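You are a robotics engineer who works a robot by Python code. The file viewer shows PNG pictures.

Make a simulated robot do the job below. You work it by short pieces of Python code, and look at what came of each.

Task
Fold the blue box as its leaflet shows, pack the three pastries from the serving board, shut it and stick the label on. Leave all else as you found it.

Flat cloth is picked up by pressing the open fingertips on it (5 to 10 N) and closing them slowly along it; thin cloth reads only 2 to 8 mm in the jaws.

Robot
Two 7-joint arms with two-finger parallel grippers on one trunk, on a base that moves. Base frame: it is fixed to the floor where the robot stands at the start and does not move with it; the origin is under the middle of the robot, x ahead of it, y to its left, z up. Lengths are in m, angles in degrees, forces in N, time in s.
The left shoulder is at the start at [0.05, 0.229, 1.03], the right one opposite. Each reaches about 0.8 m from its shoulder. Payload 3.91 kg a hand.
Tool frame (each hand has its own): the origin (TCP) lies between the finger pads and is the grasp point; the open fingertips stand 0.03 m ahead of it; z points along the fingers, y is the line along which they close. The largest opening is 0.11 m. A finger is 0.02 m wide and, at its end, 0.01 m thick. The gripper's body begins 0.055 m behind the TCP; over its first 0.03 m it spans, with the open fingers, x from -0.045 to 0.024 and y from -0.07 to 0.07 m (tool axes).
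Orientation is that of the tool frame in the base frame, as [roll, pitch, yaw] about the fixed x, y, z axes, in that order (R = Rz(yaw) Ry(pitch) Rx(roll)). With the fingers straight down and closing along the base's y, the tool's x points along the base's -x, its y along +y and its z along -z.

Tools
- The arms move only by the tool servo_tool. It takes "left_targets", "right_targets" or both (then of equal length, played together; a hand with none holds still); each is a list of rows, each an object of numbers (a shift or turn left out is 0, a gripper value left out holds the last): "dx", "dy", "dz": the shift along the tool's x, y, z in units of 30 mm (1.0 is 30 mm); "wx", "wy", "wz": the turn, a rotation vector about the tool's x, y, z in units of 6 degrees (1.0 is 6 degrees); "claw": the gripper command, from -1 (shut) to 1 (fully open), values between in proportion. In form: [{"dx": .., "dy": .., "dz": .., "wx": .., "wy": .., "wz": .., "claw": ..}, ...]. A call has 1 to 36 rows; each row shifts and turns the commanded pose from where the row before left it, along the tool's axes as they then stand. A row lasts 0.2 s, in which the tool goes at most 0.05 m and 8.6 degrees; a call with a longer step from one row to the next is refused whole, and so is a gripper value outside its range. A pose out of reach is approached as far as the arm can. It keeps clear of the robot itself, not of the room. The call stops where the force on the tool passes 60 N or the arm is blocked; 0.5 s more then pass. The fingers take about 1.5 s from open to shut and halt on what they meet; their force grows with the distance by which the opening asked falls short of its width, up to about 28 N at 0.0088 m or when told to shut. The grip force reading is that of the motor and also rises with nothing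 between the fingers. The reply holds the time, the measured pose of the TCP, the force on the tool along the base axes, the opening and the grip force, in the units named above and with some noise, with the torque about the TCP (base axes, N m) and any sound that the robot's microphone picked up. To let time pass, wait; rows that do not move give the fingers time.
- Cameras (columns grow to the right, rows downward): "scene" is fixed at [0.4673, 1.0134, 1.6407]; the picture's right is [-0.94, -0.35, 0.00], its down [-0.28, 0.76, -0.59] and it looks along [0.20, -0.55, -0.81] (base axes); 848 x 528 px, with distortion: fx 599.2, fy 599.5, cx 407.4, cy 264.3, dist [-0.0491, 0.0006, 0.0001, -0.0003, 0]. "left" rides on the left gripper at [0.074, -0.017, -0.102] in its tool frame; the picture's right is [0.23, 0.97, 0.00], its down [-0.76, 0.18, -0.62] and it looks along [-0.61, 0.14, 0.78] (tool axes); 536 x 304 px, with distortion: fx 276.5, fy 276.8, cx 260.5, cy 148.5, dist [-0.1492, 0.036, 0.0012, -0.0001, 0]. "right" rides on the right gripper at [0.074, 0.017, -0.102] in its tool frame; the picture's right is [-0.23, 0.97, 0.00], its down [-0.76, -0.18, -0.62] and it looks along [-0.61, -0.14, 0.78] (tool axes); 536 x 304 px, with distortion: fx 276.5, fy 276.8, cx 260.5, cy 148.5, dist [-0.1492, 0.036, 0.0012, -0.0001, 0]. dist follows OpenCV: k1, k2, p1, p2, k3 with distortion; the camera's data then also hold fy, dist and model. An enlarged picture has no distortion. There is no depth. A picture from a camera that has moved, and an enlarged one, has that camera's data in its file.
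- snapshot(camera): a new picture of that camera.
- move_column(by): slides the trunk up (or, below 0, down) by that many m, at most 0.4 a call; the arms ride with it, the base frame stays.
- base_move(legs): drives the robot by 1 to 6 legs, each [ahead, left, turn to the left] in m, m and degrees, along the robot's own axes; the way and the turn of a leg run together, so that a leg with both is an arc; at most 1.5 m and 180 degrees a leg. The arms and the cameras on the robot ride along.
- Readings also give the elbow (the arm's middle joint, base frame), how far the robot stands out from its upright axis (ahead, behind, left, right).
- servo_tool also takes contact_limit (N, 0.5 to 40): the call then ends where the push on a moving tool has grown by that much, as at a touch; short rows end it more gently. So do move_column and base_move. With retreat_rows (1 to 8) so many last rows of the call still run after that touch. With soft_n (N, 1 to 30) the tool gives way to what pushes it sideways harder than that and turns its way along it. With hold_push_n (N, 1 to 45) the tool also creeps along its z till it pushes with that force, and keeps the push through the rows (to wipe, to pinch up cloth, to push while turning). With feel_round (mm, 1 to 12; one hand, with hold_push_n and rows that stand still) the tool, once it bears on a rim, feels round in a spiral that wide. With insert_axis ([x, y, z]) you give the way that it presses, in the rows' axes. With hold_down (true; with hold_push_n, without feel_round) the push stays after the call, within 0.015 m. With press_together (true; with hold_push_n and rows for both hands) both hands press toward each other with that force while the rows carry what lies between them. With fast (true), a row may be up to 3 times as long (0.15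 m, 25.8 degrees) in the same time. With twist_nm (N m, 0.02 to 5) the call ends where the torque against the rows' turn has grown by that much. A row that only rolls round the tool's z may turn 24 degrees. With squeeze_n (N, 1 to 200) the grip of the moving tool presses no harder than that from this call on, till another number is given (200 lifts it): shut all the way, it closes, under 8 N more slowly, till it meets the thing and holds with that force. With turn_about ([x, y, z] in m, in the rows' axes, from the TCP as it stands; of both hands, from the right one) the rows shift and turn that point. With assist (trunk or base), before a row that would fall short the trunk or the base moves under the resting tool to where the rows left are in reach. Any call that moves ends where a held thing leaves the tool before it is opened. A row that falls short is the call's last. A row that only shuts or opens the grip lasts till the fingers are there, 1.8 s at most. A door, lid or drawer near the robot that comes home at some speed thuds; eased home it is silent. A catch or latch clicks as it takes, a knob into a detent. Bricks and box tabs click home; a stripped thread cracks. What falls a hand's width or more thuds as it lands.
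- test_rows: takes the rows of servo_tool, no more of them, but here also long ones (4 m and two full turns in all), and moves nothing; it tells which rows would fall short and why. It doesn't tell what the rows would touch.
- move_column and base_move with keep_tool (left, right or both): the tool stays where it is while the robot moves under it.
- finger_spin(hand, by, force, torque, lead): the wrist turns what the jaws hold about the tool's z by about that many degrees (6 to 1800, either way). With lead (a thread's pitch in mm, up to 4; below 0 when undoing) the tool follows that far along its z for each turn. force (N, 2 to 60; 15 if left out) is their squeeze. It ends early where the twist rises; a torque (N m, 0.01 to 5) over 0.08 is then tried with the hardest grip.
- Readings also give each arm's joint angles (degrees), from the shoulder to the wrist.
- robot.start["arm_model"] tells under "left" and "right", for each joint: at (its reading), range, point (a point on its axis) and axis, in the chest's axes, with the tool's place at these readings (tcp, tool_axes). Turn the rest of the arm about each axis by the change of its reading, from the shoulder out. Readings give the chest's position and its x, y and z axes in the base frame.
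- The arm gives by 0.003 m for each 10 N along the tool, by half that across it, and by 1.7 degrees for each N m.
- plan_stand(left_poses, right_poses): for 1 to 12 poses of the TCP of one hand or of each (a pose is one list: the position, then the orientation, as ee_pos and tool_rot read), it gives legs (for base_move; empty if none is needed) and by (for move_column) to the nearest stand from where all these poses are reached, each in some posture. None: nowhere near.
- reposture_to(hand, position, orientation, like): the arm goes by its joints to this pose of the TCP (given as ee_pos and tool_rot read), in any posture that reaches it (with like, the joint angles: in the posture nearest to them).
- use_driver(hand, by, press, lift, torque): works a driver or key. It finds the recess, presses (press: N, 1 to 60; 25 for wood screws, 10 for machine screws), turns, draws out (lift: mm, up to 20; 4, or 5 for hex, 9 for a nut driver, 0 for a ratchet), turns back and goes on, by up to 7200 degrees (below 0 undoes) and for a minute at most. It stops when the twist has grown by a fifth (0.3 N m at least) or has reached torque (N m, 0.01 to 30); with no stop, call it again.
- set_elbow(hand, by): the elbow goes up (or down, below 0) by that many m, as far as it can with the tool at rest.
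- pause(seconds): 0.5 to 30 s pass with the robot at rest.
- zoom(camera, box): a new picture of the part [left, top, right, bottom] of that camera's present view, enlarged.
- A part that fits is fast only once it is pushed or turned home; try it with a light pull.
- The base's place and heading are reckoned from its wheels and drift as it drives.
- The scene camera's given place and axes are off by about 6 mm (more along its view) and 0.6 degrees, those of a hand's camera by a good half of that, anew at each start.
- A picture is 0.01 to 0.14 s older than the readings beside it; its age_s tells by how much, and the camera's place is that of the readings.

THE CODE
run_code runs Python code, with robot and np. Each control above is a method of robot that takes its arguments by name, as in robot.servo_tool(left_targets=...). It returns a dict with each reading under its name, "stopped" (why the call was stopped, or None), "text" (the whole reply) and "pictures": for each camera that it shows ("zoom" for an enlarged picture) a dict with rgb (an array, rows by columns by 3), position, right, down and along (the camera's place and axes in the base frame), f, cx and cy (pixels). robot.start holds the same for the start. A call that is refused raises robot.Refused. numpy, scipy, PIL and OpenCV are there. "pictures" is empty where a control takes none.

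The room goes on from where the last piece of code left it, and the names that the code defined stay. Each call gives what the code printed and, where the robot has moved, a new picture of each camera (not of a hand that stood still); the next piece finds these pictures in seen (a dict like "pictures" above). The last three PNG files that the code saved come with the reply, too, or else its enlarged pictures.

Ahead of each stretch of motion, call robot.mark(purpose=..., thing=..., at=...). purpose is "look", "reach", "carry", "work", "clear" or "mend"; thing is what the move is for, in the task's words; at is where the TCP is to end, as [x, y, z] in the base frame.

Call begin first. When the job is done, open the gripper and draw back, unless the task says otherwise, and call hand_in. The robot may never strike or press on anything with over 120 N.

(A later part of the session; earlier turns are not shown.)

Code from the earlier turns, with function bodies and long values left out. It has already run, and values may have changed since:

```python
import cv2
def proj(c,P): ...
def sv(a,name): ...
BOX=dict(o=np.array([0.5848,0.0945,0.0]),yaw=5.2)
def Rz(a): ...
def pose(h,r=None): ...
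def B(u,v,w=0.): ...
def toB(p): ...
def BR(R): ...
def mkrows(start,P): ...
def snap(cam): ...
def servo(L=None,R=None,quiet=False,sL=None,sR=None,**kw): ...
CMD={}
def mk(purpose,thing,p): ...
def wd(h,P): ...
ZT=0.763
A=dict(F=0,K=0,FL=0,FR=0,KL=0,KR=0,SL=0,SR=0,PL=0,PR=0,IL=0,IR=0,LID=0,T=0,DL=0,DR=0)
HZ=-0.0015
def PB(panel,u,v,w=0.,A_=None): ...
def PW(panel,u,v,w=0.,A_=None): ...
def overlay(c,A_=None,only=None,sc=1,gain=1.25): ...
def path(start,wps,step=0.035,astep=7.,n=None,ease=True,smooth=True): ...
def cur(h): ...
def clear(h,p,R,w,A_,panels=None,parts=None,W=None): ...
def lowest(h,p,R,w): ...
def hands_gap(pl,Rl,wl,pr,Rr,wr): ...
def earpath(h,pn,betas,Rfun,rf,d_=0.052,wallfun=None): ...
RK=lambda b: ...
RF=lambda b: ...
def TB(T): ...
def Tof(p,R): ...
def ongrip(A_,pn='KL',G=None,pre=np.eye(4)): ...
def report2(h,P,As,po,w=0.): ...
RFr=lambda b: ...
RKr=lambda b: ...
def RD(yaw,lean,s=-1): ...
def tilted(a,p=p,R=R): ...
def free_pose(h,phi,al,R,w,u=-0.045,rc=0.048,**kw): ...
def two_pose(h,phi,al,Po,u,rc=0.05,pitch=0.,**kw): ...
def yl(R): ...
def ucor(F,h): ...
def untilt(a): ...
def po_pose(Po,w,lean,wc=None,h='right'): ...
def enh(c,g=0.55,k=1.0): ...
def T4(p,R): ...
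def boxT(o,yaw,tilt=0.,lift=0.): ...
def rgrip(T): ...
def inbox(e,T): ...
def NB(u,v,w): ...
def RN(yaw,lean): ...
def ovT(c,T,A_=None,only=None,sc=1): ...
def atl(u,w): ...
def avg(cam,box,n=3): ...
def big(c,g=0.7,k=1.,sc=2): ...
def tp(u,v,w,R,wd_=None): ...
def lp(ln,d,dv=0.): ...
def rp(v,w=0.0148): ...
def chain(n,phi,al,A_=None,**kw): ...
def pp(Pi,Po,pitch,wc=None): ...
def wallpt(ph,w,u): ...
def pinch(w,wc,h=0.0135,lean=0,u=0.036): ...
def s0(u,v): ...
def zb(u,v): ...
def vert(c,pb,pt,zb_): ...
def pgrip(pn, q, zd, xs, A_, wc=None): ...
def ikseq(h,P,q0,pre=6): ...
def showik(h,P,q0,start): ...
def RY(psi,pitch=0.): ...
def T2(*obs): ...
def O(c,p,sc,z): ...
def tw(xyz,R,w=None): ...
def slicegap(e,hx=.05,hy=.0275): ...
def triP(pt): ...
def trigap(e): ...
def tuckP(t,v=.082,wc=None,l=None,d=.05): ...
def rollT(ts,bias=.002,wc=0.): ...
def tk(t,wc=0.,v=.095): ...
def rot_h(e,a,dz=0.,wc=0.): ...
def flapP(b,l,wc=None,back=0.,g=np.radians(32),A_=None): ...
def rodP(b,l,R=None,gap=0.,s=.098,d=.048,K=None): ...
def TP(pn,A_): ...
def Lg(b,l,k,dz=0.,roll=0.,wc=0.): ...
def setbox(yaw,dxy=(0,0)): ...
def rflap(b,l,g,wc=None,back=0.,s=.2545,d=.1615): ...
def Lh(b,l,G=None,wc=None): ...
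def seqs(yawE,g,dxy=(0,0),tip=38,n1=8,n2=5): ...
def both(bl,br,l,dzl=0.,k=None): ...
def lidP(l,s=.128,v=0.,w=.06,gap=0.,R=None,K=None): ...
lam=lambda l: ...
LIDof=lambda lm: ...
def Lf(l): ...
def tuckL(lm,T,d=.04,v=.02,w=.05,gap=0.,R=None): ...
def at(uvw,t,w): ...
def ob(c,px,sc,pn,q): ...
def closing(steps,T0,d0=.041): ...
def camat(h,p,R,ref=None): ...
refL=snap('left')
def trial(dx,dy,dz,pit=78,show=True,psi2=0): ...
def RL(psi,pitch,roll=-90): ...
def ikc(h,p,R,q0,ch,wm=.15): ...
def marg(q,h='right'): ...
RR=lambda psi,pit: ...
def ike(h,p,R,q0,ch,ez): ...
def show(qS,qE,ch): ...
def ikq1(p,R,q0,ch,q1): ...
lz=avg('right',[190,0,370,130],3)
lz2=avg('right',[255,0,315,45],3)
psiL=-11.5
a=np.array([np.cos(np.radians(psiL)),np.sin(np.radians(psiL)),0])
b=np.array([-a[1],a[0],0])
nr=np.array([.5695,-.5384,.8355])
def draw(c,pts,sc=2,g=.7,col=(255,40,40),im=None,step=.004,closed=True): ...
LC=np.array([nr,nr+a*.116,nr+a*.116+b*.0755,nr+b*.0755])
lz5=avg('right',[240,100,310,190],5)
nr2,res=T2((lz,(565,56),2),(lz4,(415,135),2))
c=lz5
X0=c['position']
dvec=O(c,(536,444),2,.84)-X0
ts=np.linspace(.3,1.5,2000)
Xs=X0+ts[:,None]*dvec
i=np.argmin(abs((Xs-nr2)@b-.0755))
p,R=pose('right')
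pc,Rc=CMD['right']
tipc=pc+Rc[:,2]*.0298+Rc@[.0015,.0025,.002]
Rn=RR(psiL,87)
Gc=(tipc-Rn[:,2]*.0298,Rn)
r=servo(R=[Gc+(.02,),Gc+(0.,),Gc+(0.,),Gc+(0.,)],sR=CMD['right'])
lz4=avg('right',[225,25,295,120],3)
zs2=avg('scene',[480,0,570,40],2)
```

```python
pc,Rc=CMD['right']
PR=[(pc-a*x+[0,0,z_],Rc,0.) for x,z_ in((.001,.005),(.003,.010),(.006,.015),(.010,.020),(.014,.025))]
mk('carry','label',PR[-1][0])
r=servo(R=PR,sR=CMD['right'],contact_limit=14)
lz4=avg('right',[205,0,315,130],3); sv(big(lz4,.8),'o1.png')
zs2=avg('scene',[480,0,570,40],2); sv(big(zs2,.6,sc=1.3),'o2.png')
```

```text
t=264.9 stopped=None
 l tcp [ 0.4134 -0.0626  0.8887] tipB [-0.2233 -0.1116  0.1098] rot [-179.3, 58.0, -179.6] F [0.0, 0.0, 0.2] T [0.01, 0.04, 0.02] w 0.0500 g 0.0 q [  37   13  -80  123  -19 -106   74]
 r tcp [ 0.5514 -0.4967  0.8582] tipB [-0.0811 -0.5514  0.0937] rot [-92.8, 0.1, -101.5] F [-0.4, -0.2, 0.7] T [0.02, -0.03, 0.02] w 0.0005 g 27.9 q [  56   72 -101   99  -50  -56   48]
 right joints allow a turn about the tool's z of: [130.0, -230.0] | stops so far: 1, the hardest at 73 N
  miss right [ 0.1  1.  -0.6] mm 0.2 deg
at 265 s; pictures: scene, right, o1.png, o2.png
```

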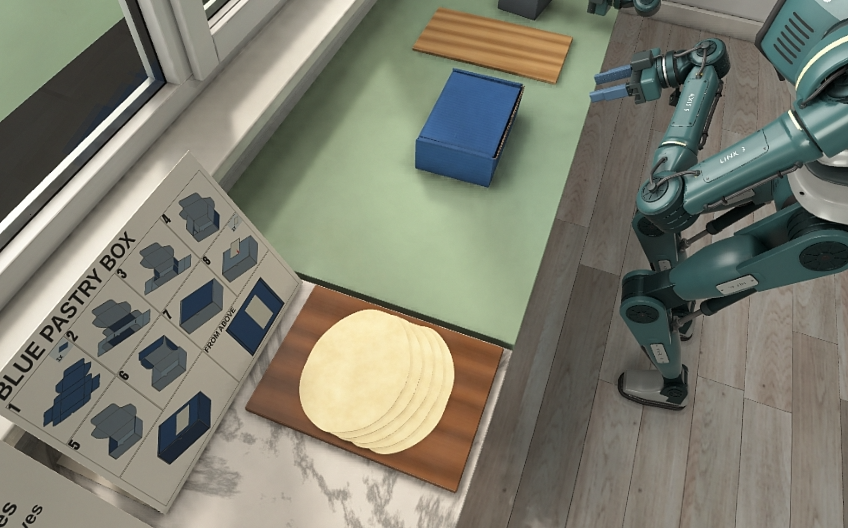

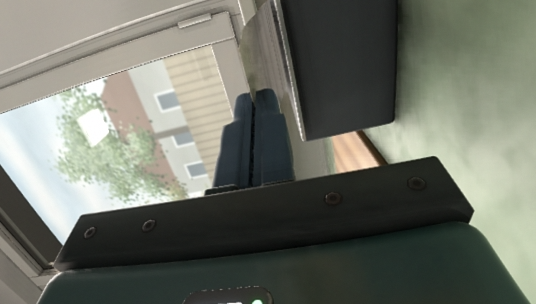

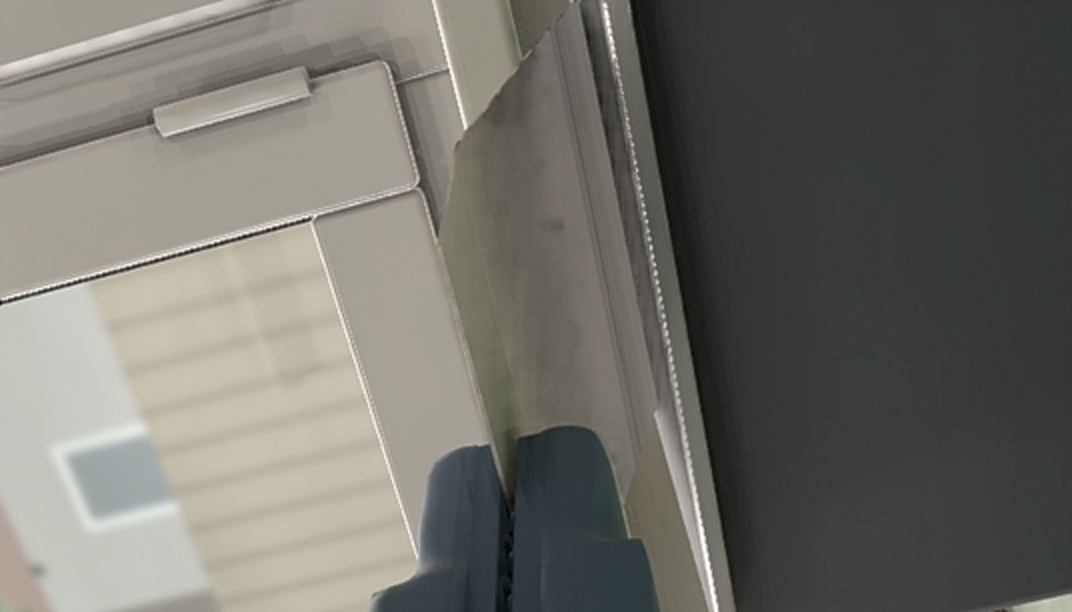

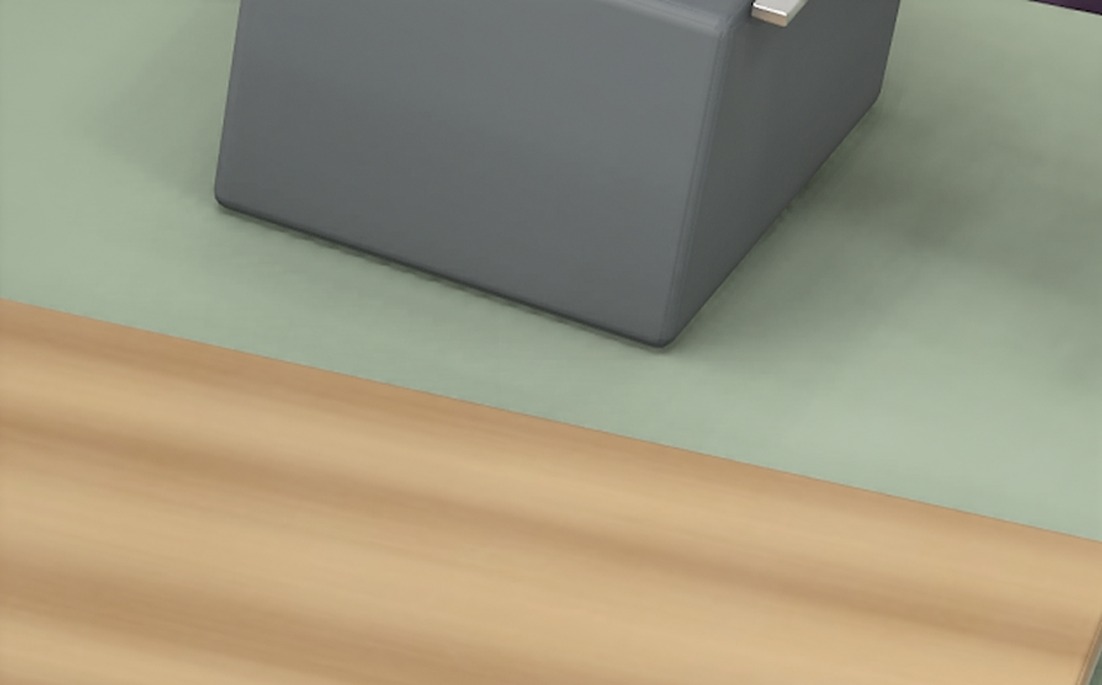

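```python
pc,Rc=CMD['right']
PR=path((pc,Rc),[(pc-a*.004+b*.003+[0,0,.03],Rc,0.),(pc+b*.02+[0,0,.065],RR(-10,86),0.)],step=.012,ease=False)
mk('carry','label',PR[-1][0])
r=servo(R=PR,sR=CMD['right'],contact_limit=12)
lz4=avg('right',[205,0,405,150],3); sv(big(lz4,.8),'o1.png')
zs2=avg('scene',[480,0,570,40],2); sv(big(zs2,.6,sc=1.3),'o2.png')
```

```text
t=268.2 stopped=None
 l tcp [ 0.4133 -0.0626  0.8887] tipB [-0.2234 -0.1116  0.1098] rot [-179.3, 58.0, -179.6] F [0.1, -0.7, -0.2] T [-0.01, -0.01, -0.03] w 0.0500 g 0.2 q [  37   13  -80  123  -19 -106   74]
 r tcp [ 0.5547 -0.4787  0.9234] tipB [-0.0777 -0.5327  0.1584] rot [-93.8, 0.3, -100.2] F [0.0, 1.4, 0.4] T [0.0, 0.01, 0.01] w 0.0005 g 27.7 q [ 63  78 -99 109 -41 -52  37]
 right joints allow a turn about the tool's z of: [140.0, -220.0] | stops so far: 1, the hardest at 73 N
  miss right [-0.6 -0.6 -0.4] mm 0.4 deg
at 268 s; pictures: scene, right, o1.png, o2.png
```

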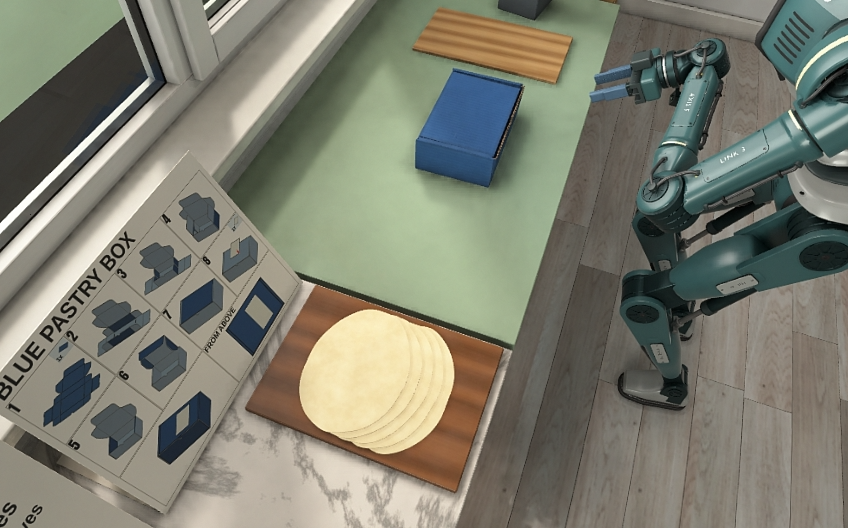

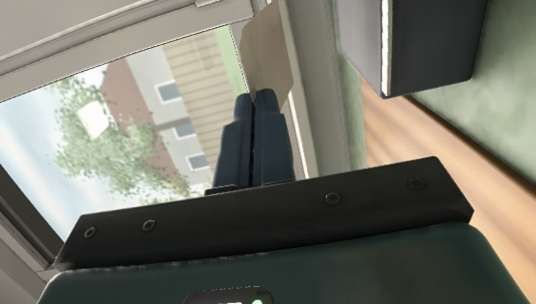

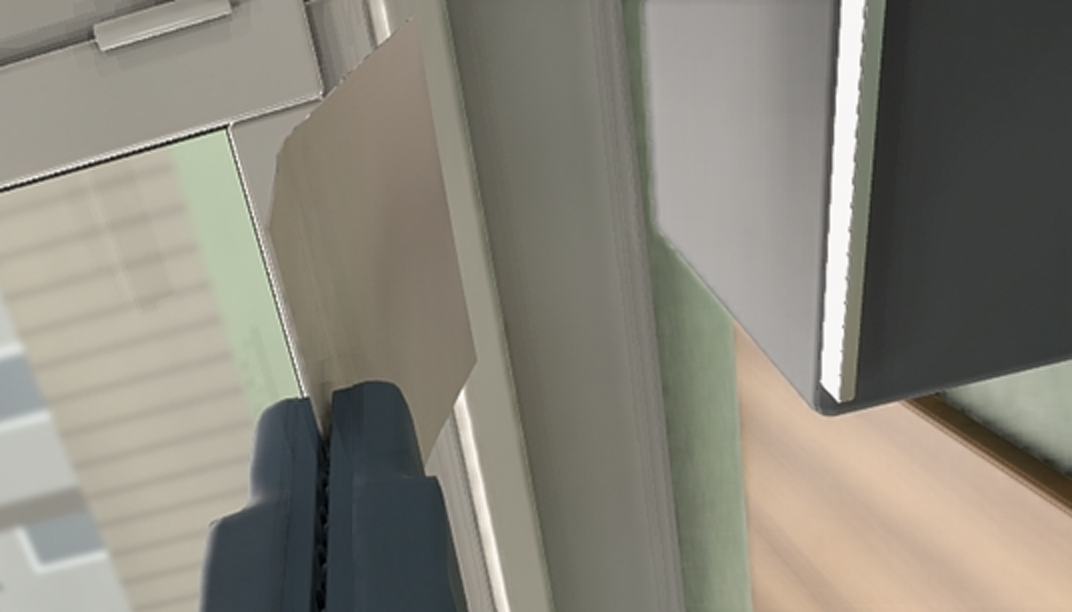

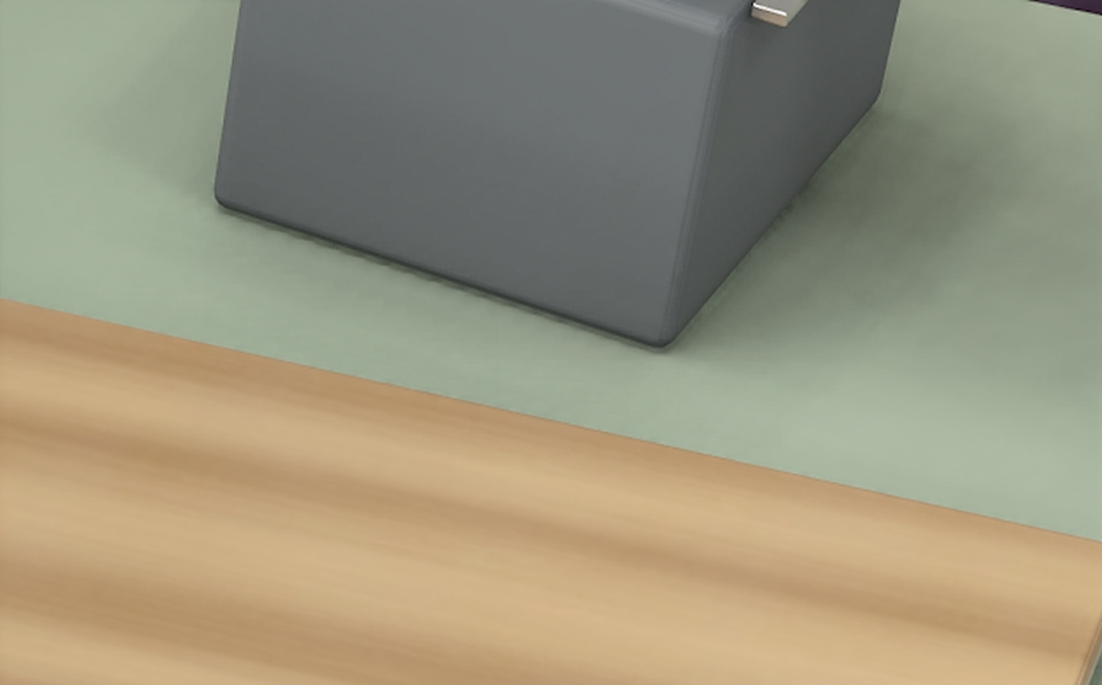

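```python
p,R=pose('right')
def onplane(c,px,sc,P0,nrm):
    X0=c['position']; dv=O(c,px,sc,X0[2]-.01); 
    u,v=(px[0]+.5)/sc-.5,(px[1]+.5)/sc-.5
    dv=c['along']+c['right']*(u-c['cx'])/c['f']+c['down']*(v-c['cy'])/c.get('fy',c['f'])
    return X0+dv*((P0-X0)@nrm)/(dv@nrm)
for nm,px,x in(('near right',(268,230),.0385),('kink',(280,152),.0385),('far right',(413,16),.0385),('far left',(476,360),-.037)):
    print(nm,((onplane(lz4,px,2,p+R[:,0]*x,R[:,0])-p)@R).round(4))
zl=avg('left',[230,0,470,140],3); sv(draw(zl,[PW('F',-.154,-.118,HZ),PW('F',-.154,.118,HZ),B(-.078,.122,0),B(-.078,-.122,0)],g=.5),'o1.png')
zb=avg('scene',[405,55,535,195],3); sv(overlay(zb,only=['base','F','LID','SL','SR'],sc=1.5),'o2.png')
```

```text
near right [0.0385 0.0019 0.0101]
kink [0.0385 0.0015 0.0408]
far right [0.0385 0.0229 0.1086]
far left [-0.037   0.0231  0.1195]
at 268 s; pictures: o1.png, o2.png
```

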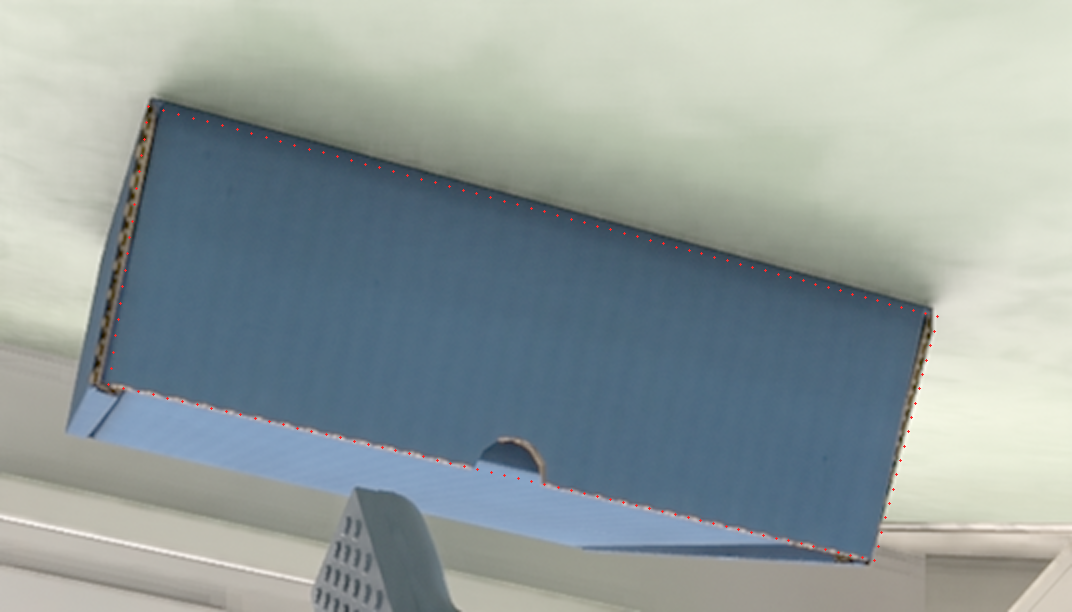

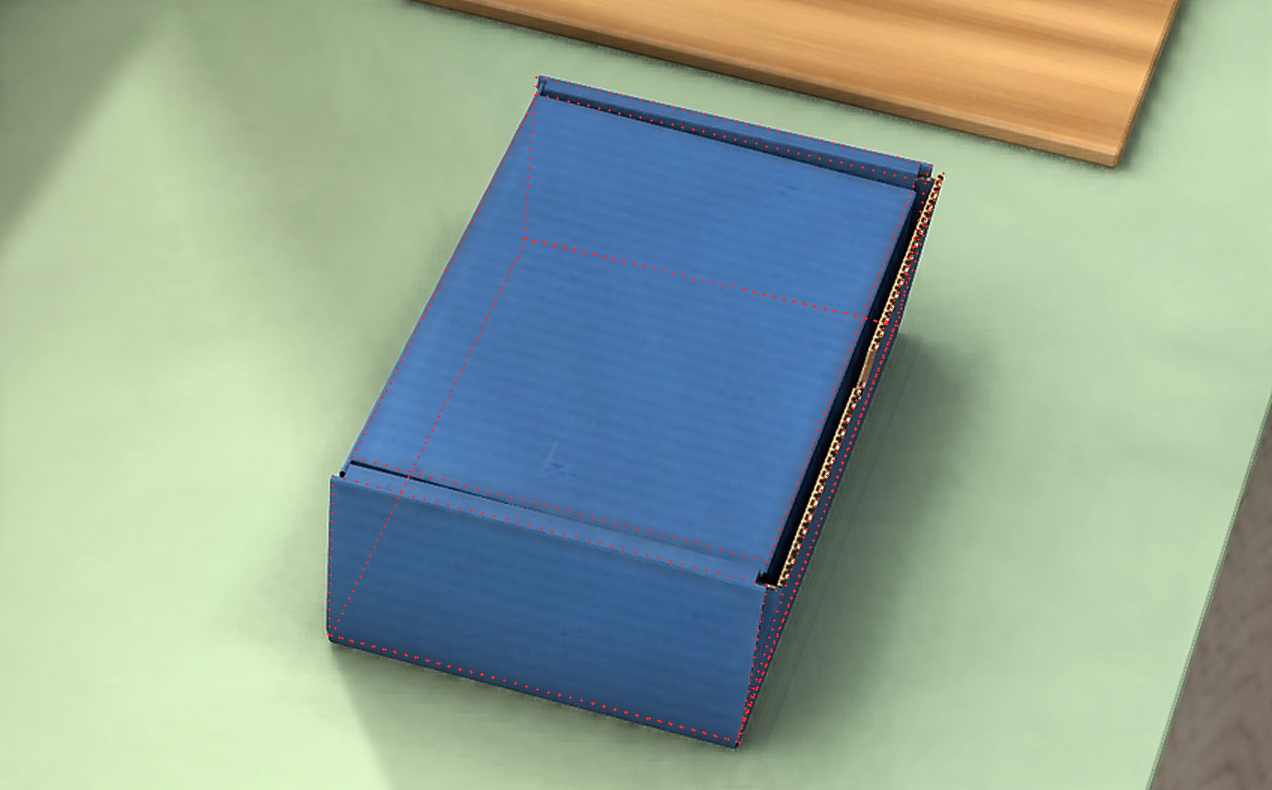

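```python
BOX['o']=BOX['o']+[0,-.001,0]; A.update(LID=LIDof(-1.3),T=88)
wl=lambda u:PB('LID',.1545+(PB('LID',.1545,0,0)[0]-u),0,0)[2]
print([round(wl(u),4) for u in(.058,0,-.058)])
VL=-.019
def RH(u,w,pit,wd_=0.,v=VL+.001): return tw(B(u,v,w),BR(RR(0,pit)),wd_)
HOV=RH(-.043,.128,82); LAY=RH(-.043,.090,80); STOP=RH(-.090,.063,65,0.,v=VL-.004)
for psi,lean in((-30,30),(-40,33),(-50,35),(-60,35)):
    R=BR(RY(psi,lean)); o=[]
    for u,rp in((.05,LAY),(-.048,STOP)):
        e=tw(B(u,VL,.081),R,0.); o+=[hands_gap(*e,*rp),wd('left',[e]),round(lowest('left',*e)[0],3)]
    print(psi,lean,o)
print(lowest('right',*LAY),lowest('right',*STOP),clear('right',*LAY,A,panels=['F','LID'])[:3],clear('right',*STOP,A,panels=['F','LID'])[:2])
RLp=BR(RY(-45,34))
WAIT=tw((.545,.165,.935),RLp,0.)
print(proj(camat('left',WAIT[0],WAIT[1],refL) if False else camat('left',WAIT[0],WAIT[1],snap('left')),np.array([B(u,v,.1) for u in(-.058,.058) for v in(VL-.038,VL+.038)])).round().tolist())
PR=path(CMD['right'],[tw((.605,-.28,.945),RR(-6,84),0.),tw((.615,-.06,.935),RR(-1,82),0.),HOV],step=.036); n=len(PR)
PL=path(pose('left'),[tw((.475,.07,.915),RY(-18,48),.02),WAIT],n=n)
print(n,[float(hands_gap(*e,*f)[0]) for e,f in zip(PL,PR)])
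t=robot.test_rows(left_targets=mkrows(pose('left'),PL+[tw(B(.05,VL,.081),RLp,0.),tw(B(.05,VL,.081),RLp,0.),tw(B(-.048,VL,.081),RLp,0.)]),right_targets=mkrows(CMD['right'],PR+[LAY,STOP,STOP])); print(t['text'])
```

```text
[np.float64(0.0741), np.float64(0.0728), np.float64(0.0715)]
-30 30 [(np.float64(0.028), 'rail'), array([0.552]), np.float64(0.079), (np.float64(0.002), 'motor'), array([0.457]), np.float64(0.079)]
-40 33 [(np.float64(0.039), 'mid-'), array([0.553]), np.float64(0.079), (np.float64(0.001), 'rail'), array([0.458]), np.float64(0.079)]
-50 35 [(np.float64(0.036), 'mid-'), array([0.562]), np.float64(0.079), (np.float64(0.002), 'rail'), array([0.467]), np.float64(0.079)]
-60 35 [(np.float64(0.042), 'tip-'), array([0.579]), np.float64(0.079), (np.float64(0.012), 'rail'), array([0.483]), np.float64(0.079)]
(np.float64(0.04867162992095653), 'rail') (np.float64(0.047544085025760574), 'rail') [(np.float64(0.0055), 'LID', 'mid+'), (np.float64(0.0055), 'LID', 'tip+'), (np.float64(0.0057), 'F', 'mid+')] [(np.float64(0.001), 'F', 'tip-'), (np.float64(0.0058), 'F', 'tip+')]
[[180.0, 102.0], [228.0, 89.0], [240.0, 138.0], [285.0, 132.0]]
16 [0.27, 0.26, 0.25, 0.239, 0.227, 0.215, 0.204, 0.192, 0.175, 0.158, 0.141, 0.124, 0.108, 0.1, 0.086, 0.081]
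every row is in reach
at 268 s; pictures: scene
```

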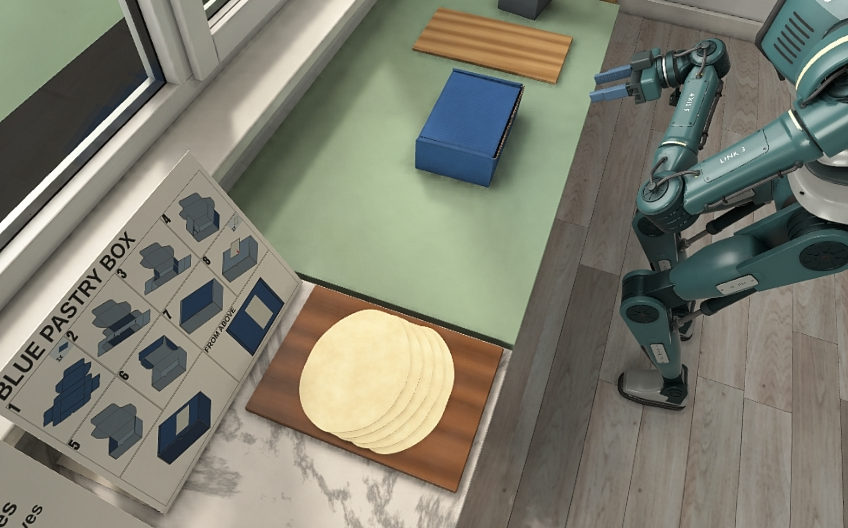

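```python
WAIT=tw((.55,.165,.925),BR(RY(-48,46)),0.)
print(proj(camat('left',WAIT[0],WAIT[1],snap('left')),np.array([B(u,v,w) for u,w in((-.058,.128),(.055,.09)) for v in(VL-.038,VL+.038)])).round().tolist())
PL=path(pose('left'),[tw((.475,.07,.905),RY(-20,52),.02),WAIT],n=n)
print(min(float(hands_gap(*e,*f)[0]) for e,f in zip(PL,PR)))
t=robot.test_rows(left_targets=mkrows(pose('left'),PL),right_targets=mkrows(CMD['right'],PR)); assert 'every row' in t['text'],t['text']
mk('carry','label',HOV[0])
r=servo(L=PL,R=PR,sL=pose('left'),sR=CMD['right'])
TG=np.array([B(u,v,wl(u)+.001) for u,v in((.058,VL-.038),(.058,VL+.038),(-.058,VL+.038),(-.058,VL-.038))])
zb=avg('scene',[415,55,545,165],3); sv(draw(zb,TG,sc=1.5,g=.9),'o1.png')
zl=avg('left',[130,0,390,150],3); sv(draw(zl,TG,g=.8),'o2.png')
zr=avg('right',[205,0,405,150],3); sv(draw(zr,TG,g=.8),'o3.png')
```

```text
[[182.0, 102.0], [228.0, 98.0], [252.0, 102.0], [297.0, 99.0]]
0.082
t=272.0 stopped=None
 l tcp [0.5363 0.1809 0.9456] tipB [-0.1116  0.1171  0.1618] rot [179.9, 46.0, 131.6] F [-0.3, -0.1, 0.0] T [0.0, 0.03, 0.01] w 0.0001 g 21.8 q [ 56  68 -60 110  87 -47 -13]
 r tcp [0.5883 0.0313 0.8971] tipB [-0.0442 -0.0165  0.1301] rot [-97.7, -0.2, -90.2] F [0.7, 0.3, -0.1] T [-0.02, 0.01, -0.02] w 0.0005 g 28.1 q [ 63  -1 -98  79 -19 -83  11]
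 left joints allow a turn about the tool's z of: [160.0, -180.0] | right joints allow a turn about the tool's z of: [190.0, -220.0] | stops so far: 1, the hardest at 73 N
  miss left [ 0.7 -0.1 -0.2] mm 0.3 deg
  miss right [-1.2  1.6  1.9] mm 0.4 deg
at 272 s; pictures: scene, right, left, o1.png, o2.png, o3.png
```

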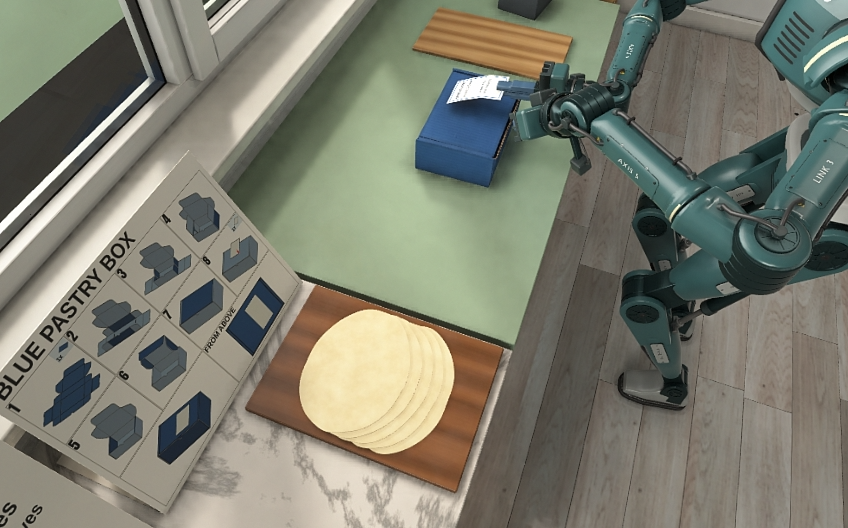

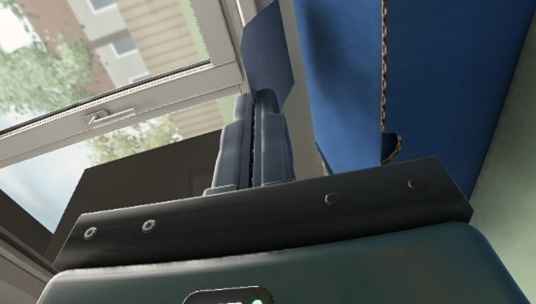

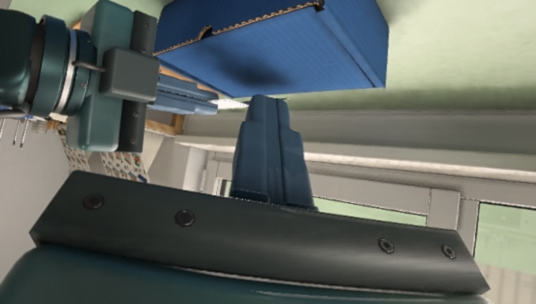

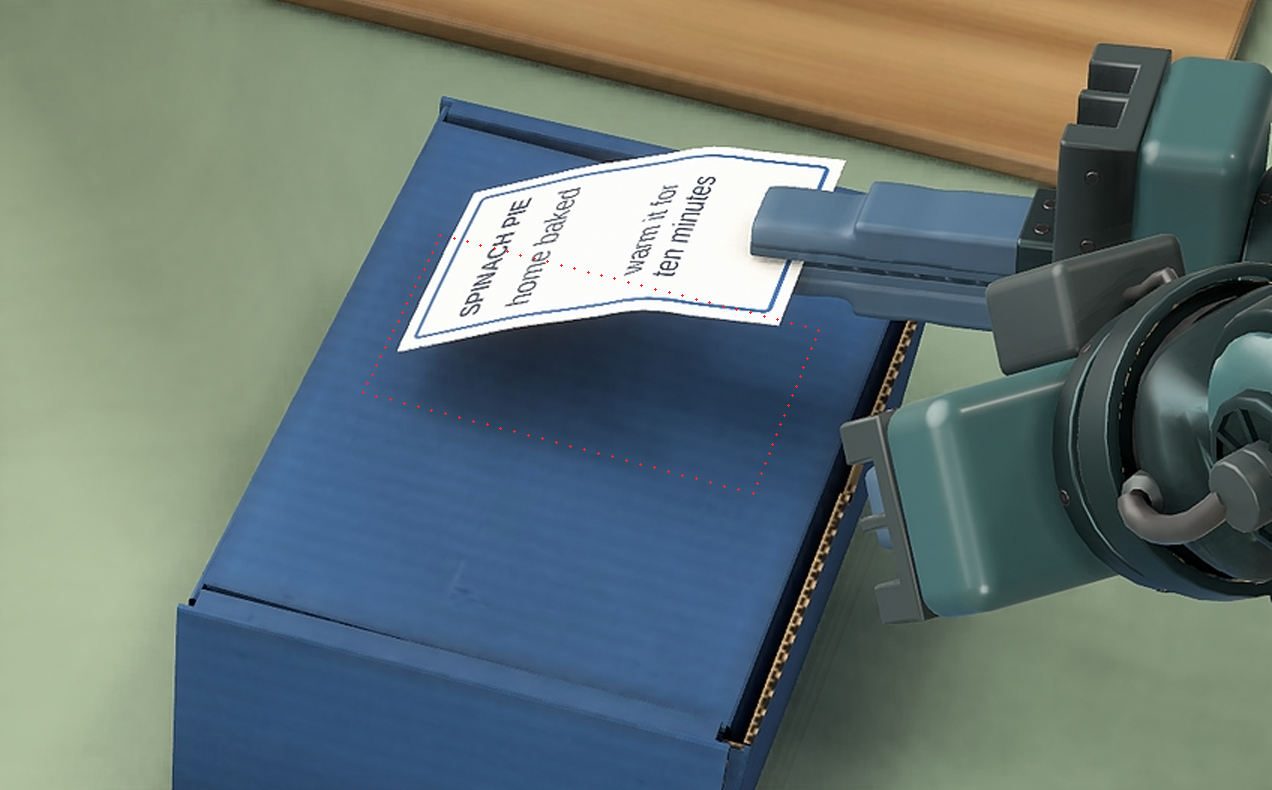

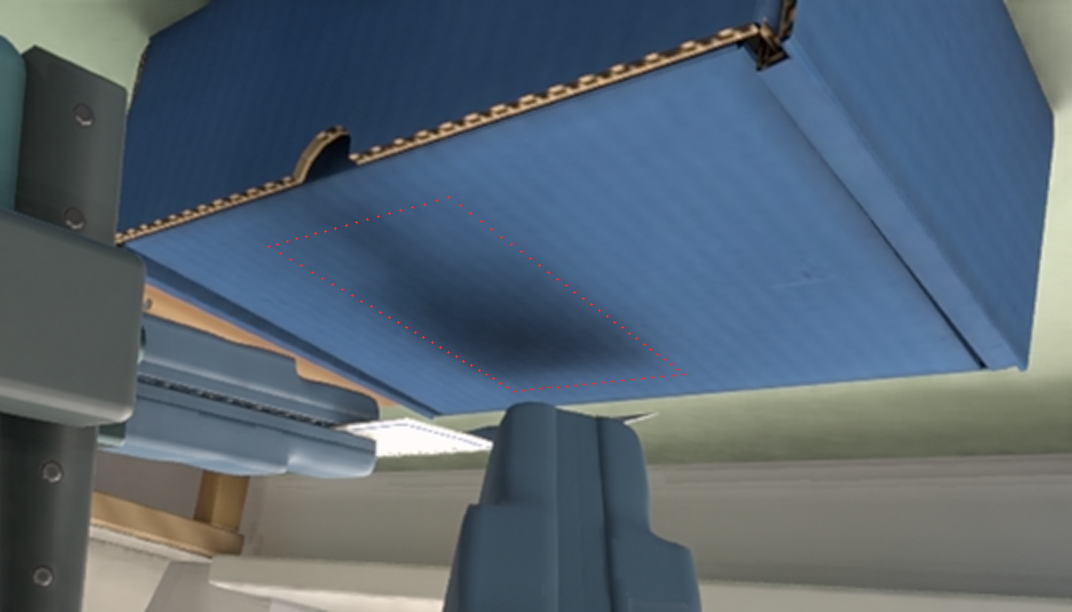

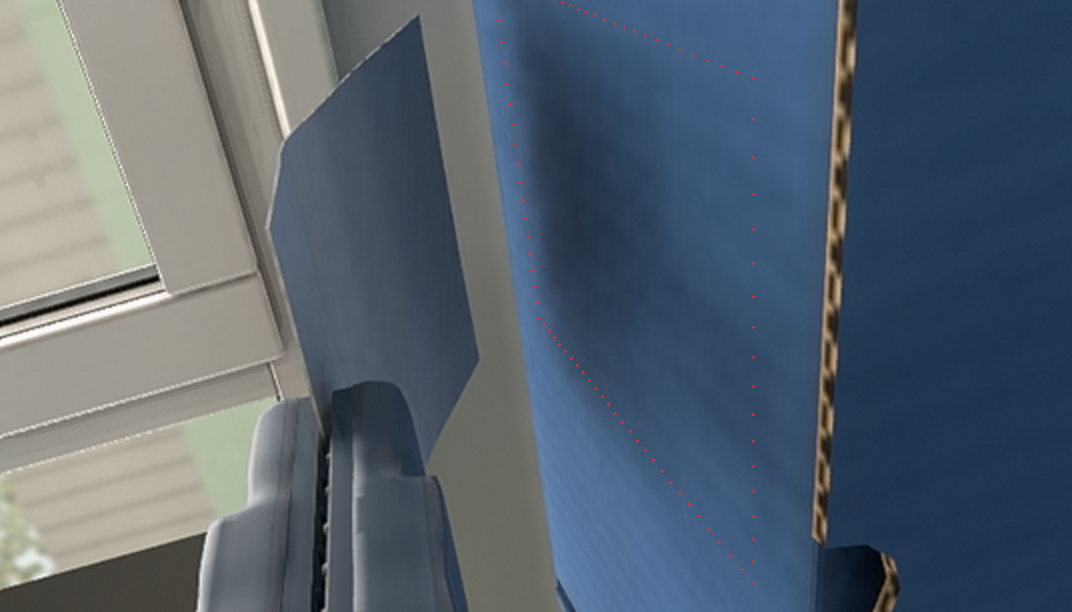

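```python
fl=T2((zb,(397,352),1.5),(zl,(655,414),2),(zr,(479,359),2)); fr=T2((zb,(474,192),1.5),(zr,(419,16),2)); nrr=T2((zb,(846,160),1.5),(zr,(268,230),2)); nl=T2((zb,(778,325),1.5),(zl,(335,429),2)); kr=T2((zb,(712,147),1.5),(zr,(281,150),2))
for nm,x in(('far left',fl),('far right',fr),('near right',nrr),('near left',nl),('kink right',kr)): print(nm,toB(x[0]).round(4),x[1])
print('lid back left',toB(T2((zb,(204,586),1.5),(zl,(986,368),2))[0]).round(4),'back right',toB(T2((zb,(444,122),1.5),(zl,(437,416),2))[0]).round(4))
print('wall back-left top',toB(T2((zb,(177,605),1.5),(zl,(1027,369),2))[0]).round(4),'F top left',toB(T2((zb,(748,745),1.5),(zl,(778,22),2))[0]).round(4))
print('notch right',toB(T2((zl,(297,181),2),(zr,(819,541),2))[0]).round(4),'notch left',toB(O(zl,(354,161),2,ZT+.0755)).round(4),toB(O(zl,(297,181),2,ZT+.0755)).round(4))
for nm,px,w in(('lid BL',(204,586),.0755),('lid BR',(444,122),.0755),('wall BL',(177,605),.077),('wall BR',(441,97),.077),('wall FL',(728,746),.077),('F left',(748,745),.0755)): print(nm,toB(O(zb,px,1.5,ZT+w)).round(4))
p,R=pose('right'); print('tip',toB(p+R[:,2]*.03))
for nm,px in(('near left',(778,325)),('near right',(846,160))): print(nm,toB(O(zb,px,1.5,ZT+.132)).round(4))
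```

```text
far left [0.0475 0.0193 0.093 ] [0.0012, 0.0014, 0.0007]
far right [ 0.0485 -0.0554  0.0932] [0.0005, 0.0005]
near right [-0.0575 -0.056   0.1317] [0.0003, 0.0003]
near left [-0.0602  0.0055  0.1295] [0.0084, 0.0084]
kink right [-0.0194 -0.055   0.1272] [0.0001, 0.0001]
lid back left [0.0741 0.1125 0.0755] back right [ 0.0725 -0.1112  0.0757]
wall back-left top [0.0786 0.1223 0.0752] F top left [-0.0833  0.1228  0.0764]
notch right [-0.0839 -0.0085  0.0759] notch left [-0.0835  0.0128  0.0755] [-0.0831 -0.0097  0.0755]
lid BL [0.0741 0.1124 0.0755]
lid BR [ 0.0728 -0.1086  0.0755]
wall BL [0.0781 0.1237 0.077 ]
wall BR [ 0.0768 -0.1181  0.077 ]
wall FL [-0.0782  0.1246  0.077 ]
F left [-0.0829  0.1208  0.0755]
tip [-0.0442 -0.0165  0.1301]
near left [-0.0575  0.0204  0.132 ]
near right [-0.0575 -0.056   0.132 ]
at 272 s; pictures: none, as the robot has not moved
```

```python
BOX['o']=BOX['o']+[0,.002,0]
pc,Rc=CMD['right']; tipc=pc+Rc[:,2]*.03
st=[(.0025,-.005,0),(.006,-.012,.1),(.0075,-.0185,.2),(.0045,-.026,.45),(.0025,-.032,.7),(.0012,-.037,.9),(.0006,-.0395,1)]
PR=[]
for du,dw,t_ in st:
    R=Rz(-.3*min(1,t_*5))@RR(0,82-1.5*t_); PR.append((tipc+[du,.0009*min(1,.5+t_*3),dw]-R[:,2]*.03,R,0.))
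mk('carry','label',PR[-1][0])
r=servo(R=PR,sR=CMD['right'])
TG=np.array([B(u,v,.0745) for u,v in((.058,VL-.038),(.058,VL+.038),(-.058,VL+.038),(-.058,VL-.038))])
zb=avg('scene',[415,55,545,165],3); sv(draw(zb,TG,sc=1.5,g=.9),'o1.png')
zl=avg('left',[130,0,390,150],3); sv(draw(zl,TG,g=.8),'o2.png')
zr=avg('right',[205,0,405,190],3); sv(big(zr,.7),'o3.png')
```

```text
t=273.8 stopped=None
 l tcp [0.536  0.181  0.9452] tipB [-0.1119  0.1152  0.1614] rot [179.9, 46.0, 131.7] F [0.2, 0.2, 0.2] T [-0.01, 0.02, 0.02] w 0.0001 g 22.0 q [ 56  68 -60 110  87 -47 -13]
 r tcp [0.5902 0.0316 0.857 ] tipB [-0.0424 -0.0182  0.0892] rot [-99.3, -0.1, -90.2] F [-0.1, 0.5, 0.2] T [0.02, -0.01, -0.01] w 0.0005 g 27.8 q [ 59  -3 -99  73 -21 -80  14]
 right joints allow a turn about the tool's z of: [180.0, -220.0] | stops so far: 1, the hardest at 73 N
  miss right [-0.   0.9  0.5] mm 0.2 deg
at 274 s; pictures: scene, right, o1.png, o2.png, o3.png
```

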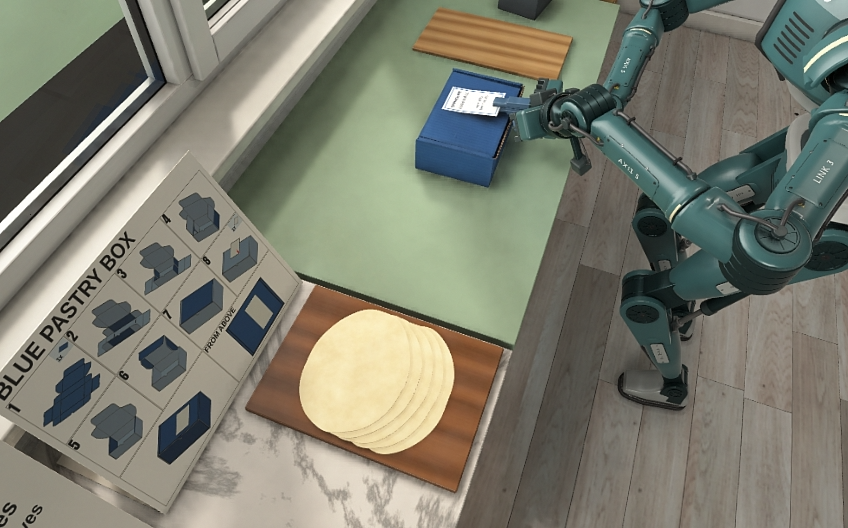

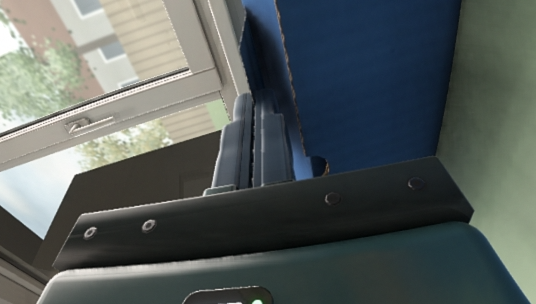

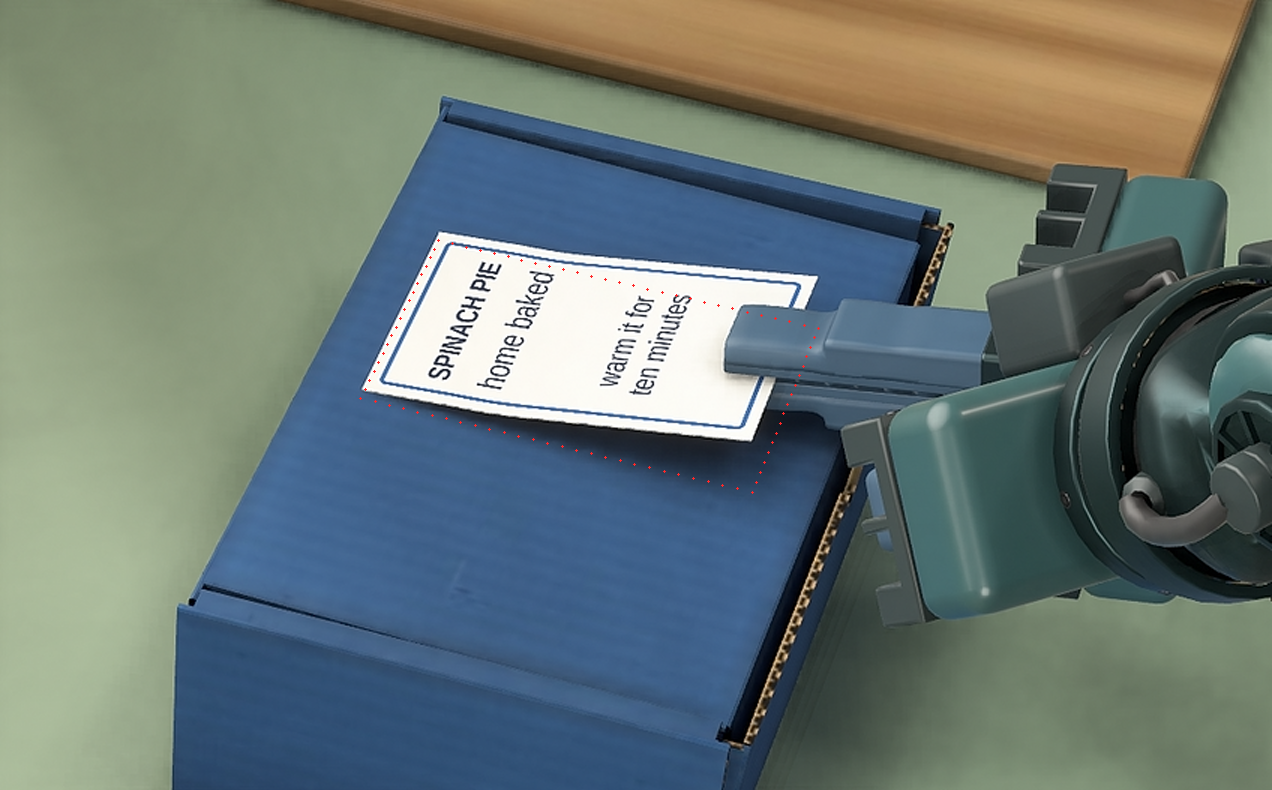

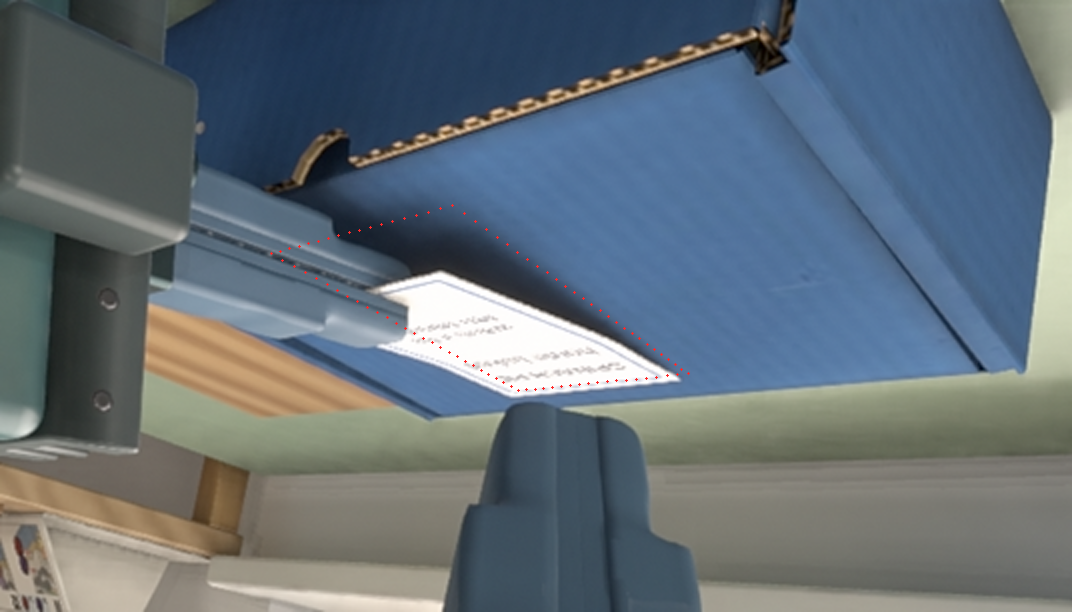

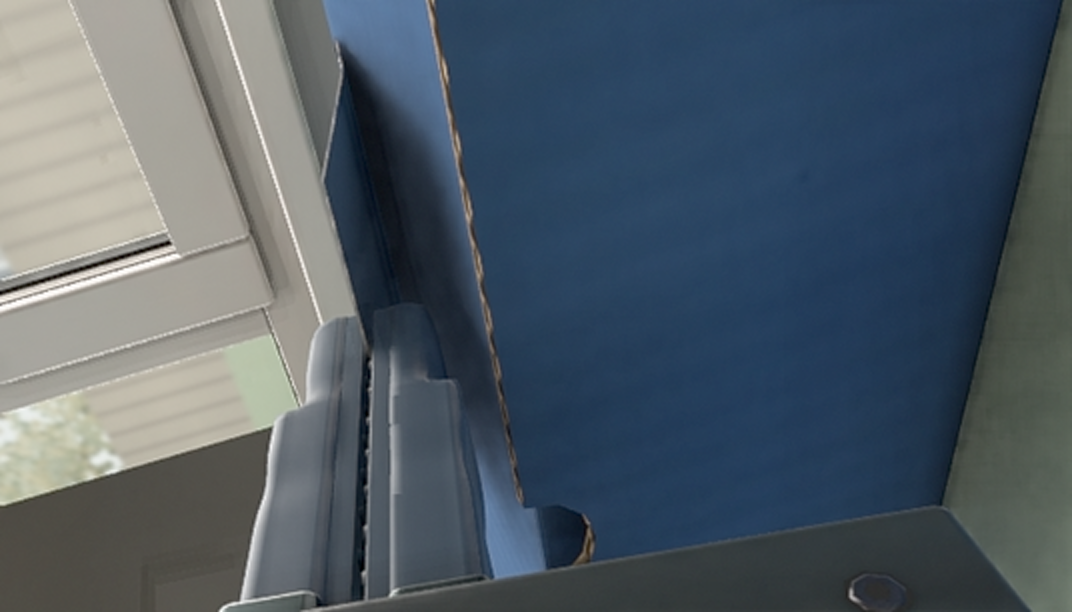

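```python
RLp=BR(RY(-48,34))
def dab(u,h,R=None,v=VL):
    R=RLp if R is None else R
    return (B(u,v,.0745+(u+.028)*.02+h)-R@[.0085,0,.0288],R,0.)
PL=path(CMD['left'],[tw(B(-.02,.045,.135),BR(RY(-48,39)),0.),dab(.040,.022),dab(.040,.008)],step=.03)
pr=pose('right')
for e in PL: print(toB(e[0]+e[1][:,2]*.03).round(3),hands_gap(*e,*pr,.001),clear('left',*e,A,panels=['LID','F','SL','PL'])[0])
P2=[dab(.040,h) for h in(.004,.001,-.001,-.003,-.005,-.007,-.009)]
t=robot.test_rows(left_targets=mkrows(CMD['left'],PL+P2)); assert 'every row' in t['text'],t['text']
mk('reach','label',PL[-1][0])
r=servo(L=PL,sL=CMD['left'])
mk('work','label',dab(.04,0)[0])
r=servo(L=P2,sL=CMD['left'],contact_limit=7)
zl=avg('left',[130,0,390,190],3); sv(draw(zl,TG,g=.8),'o2.png')
zb=avg('scene',[415,55,545,165],2); sv(draw(zb,TG,sc=1.5,g=.9),'o1.png')
```

```text
[-0.1    0.107  0.159] (np.float64(0.086), 'motor') (np.float64(0.0772), 'F', 'tip+')
[-0.079  0.093  0.154] (np.float64(0.082), 'rail') (np.float64(0.0707), 'PL', 'tip+')
[-0.058  0.077  0.148] (np.float64(0.08), 'rail') (np.float64(0.0666), 'F', 'tip-')
[-0.039  0.061  0.142] (np.float64(0.071), 'rail') (np.float64(0.0607), 'LID', 'tip+')
[-0.02   0.045  0.135] (np.float64(0.056), 'rail') (np.float64(0.0535), 'LID', 'tip+')
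[-0.001  0.026  0.129] (np.float64(0.045), 'rail') (np.float64(0.0475), 'LID', 'tip+')
[0.017 0.007 0.124] (np.float64(0.046), 'rail') (np.float64(0.042), 'LID', 'tip+')
[ 0.034 -0.011  0.117] (np.float64(0.058), 'rail') (np.float64(0.0349), 'LID', 'tip+')
[ 0.045 -0.025  0.1  ] (np.float64(0.052), 'mid-') (np.float64(0.0176), 'LID', 'tip+')
[ 0.045 -0.025  0.088] (np.float64(0.041), 'mid-') (np.float64(0.0056), 'LID', 'tip+')
t=276.8 stopped=None
 l tcp [0.6957 0.0383 0.8752] tipB [ 0.0447 -0.0239  0.0874] rot [180.0, 34.2, 131.6] F [0.0, 0.1, 0.1] T [-0.02, 0.02, 0.02] w 0.0001 g 22.0 q [ 70  20 -69  57  77 -58 -19]
 r tcp [0.5903 0.0316 0.8572] tipB [-0.0423 -0.0182  0.0894] rot [-99.3, -0.1, -90.2] F [-1.1, 0.5, 0.9] T [-0.01, 0.0, -0.01] w 0.0005 g 28.1 q [ 59  -2 -99  73 -21 -80  13]
 left joints allow a turn about the tool's z of: [150.0, -190.0] | stops so far: 1, the hardest at 73 N
  miss left [-0.5  0.9 -0.3] mm 0.4 deg
t=278.4 stopped=stopped in row 5 (left hand): the force on the tool changed by as much as was asked; the commanded pose now lies on the row's line, as far along as the tool got
 l tcp [0.698  0.0379 0.8694] tipB [ 0.0469 -0.0244  0.0816] rot [-179.9, 34.2, 131.6] F [-0.3, 0.9, 2.9] T [-0.02, -0.01, -0.03] w 0.0001 g 21.7 q [ 69  20 -69  56  77 -57 -20]
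 r tcp [0.5905 0.0314 0.8571] tipB [-0.0421 -0.0184  0.0893] rot [-99.3, -0.1, -90.2] F [0.4, -0.3, -0.2] T [0.03, 0.07, -0.05] w 0.0005 g 27.8 q [ 59  -2 -99  73 -21 -80  13]
 left joints allow a turn about the tool's z of: [150.0, -200.0] | stops so far: 1, the hardest at 73 N | stopped in row 5 (left hand): the force on the tool changed by as much as was asked; the commanded pose now lies on the row's line, as far along as the tool got
  miss left [ 1.8  0.5 10.9] mm 0.5 deg
at 278 s; pictures: scene, left, o2.png, o1.png
```

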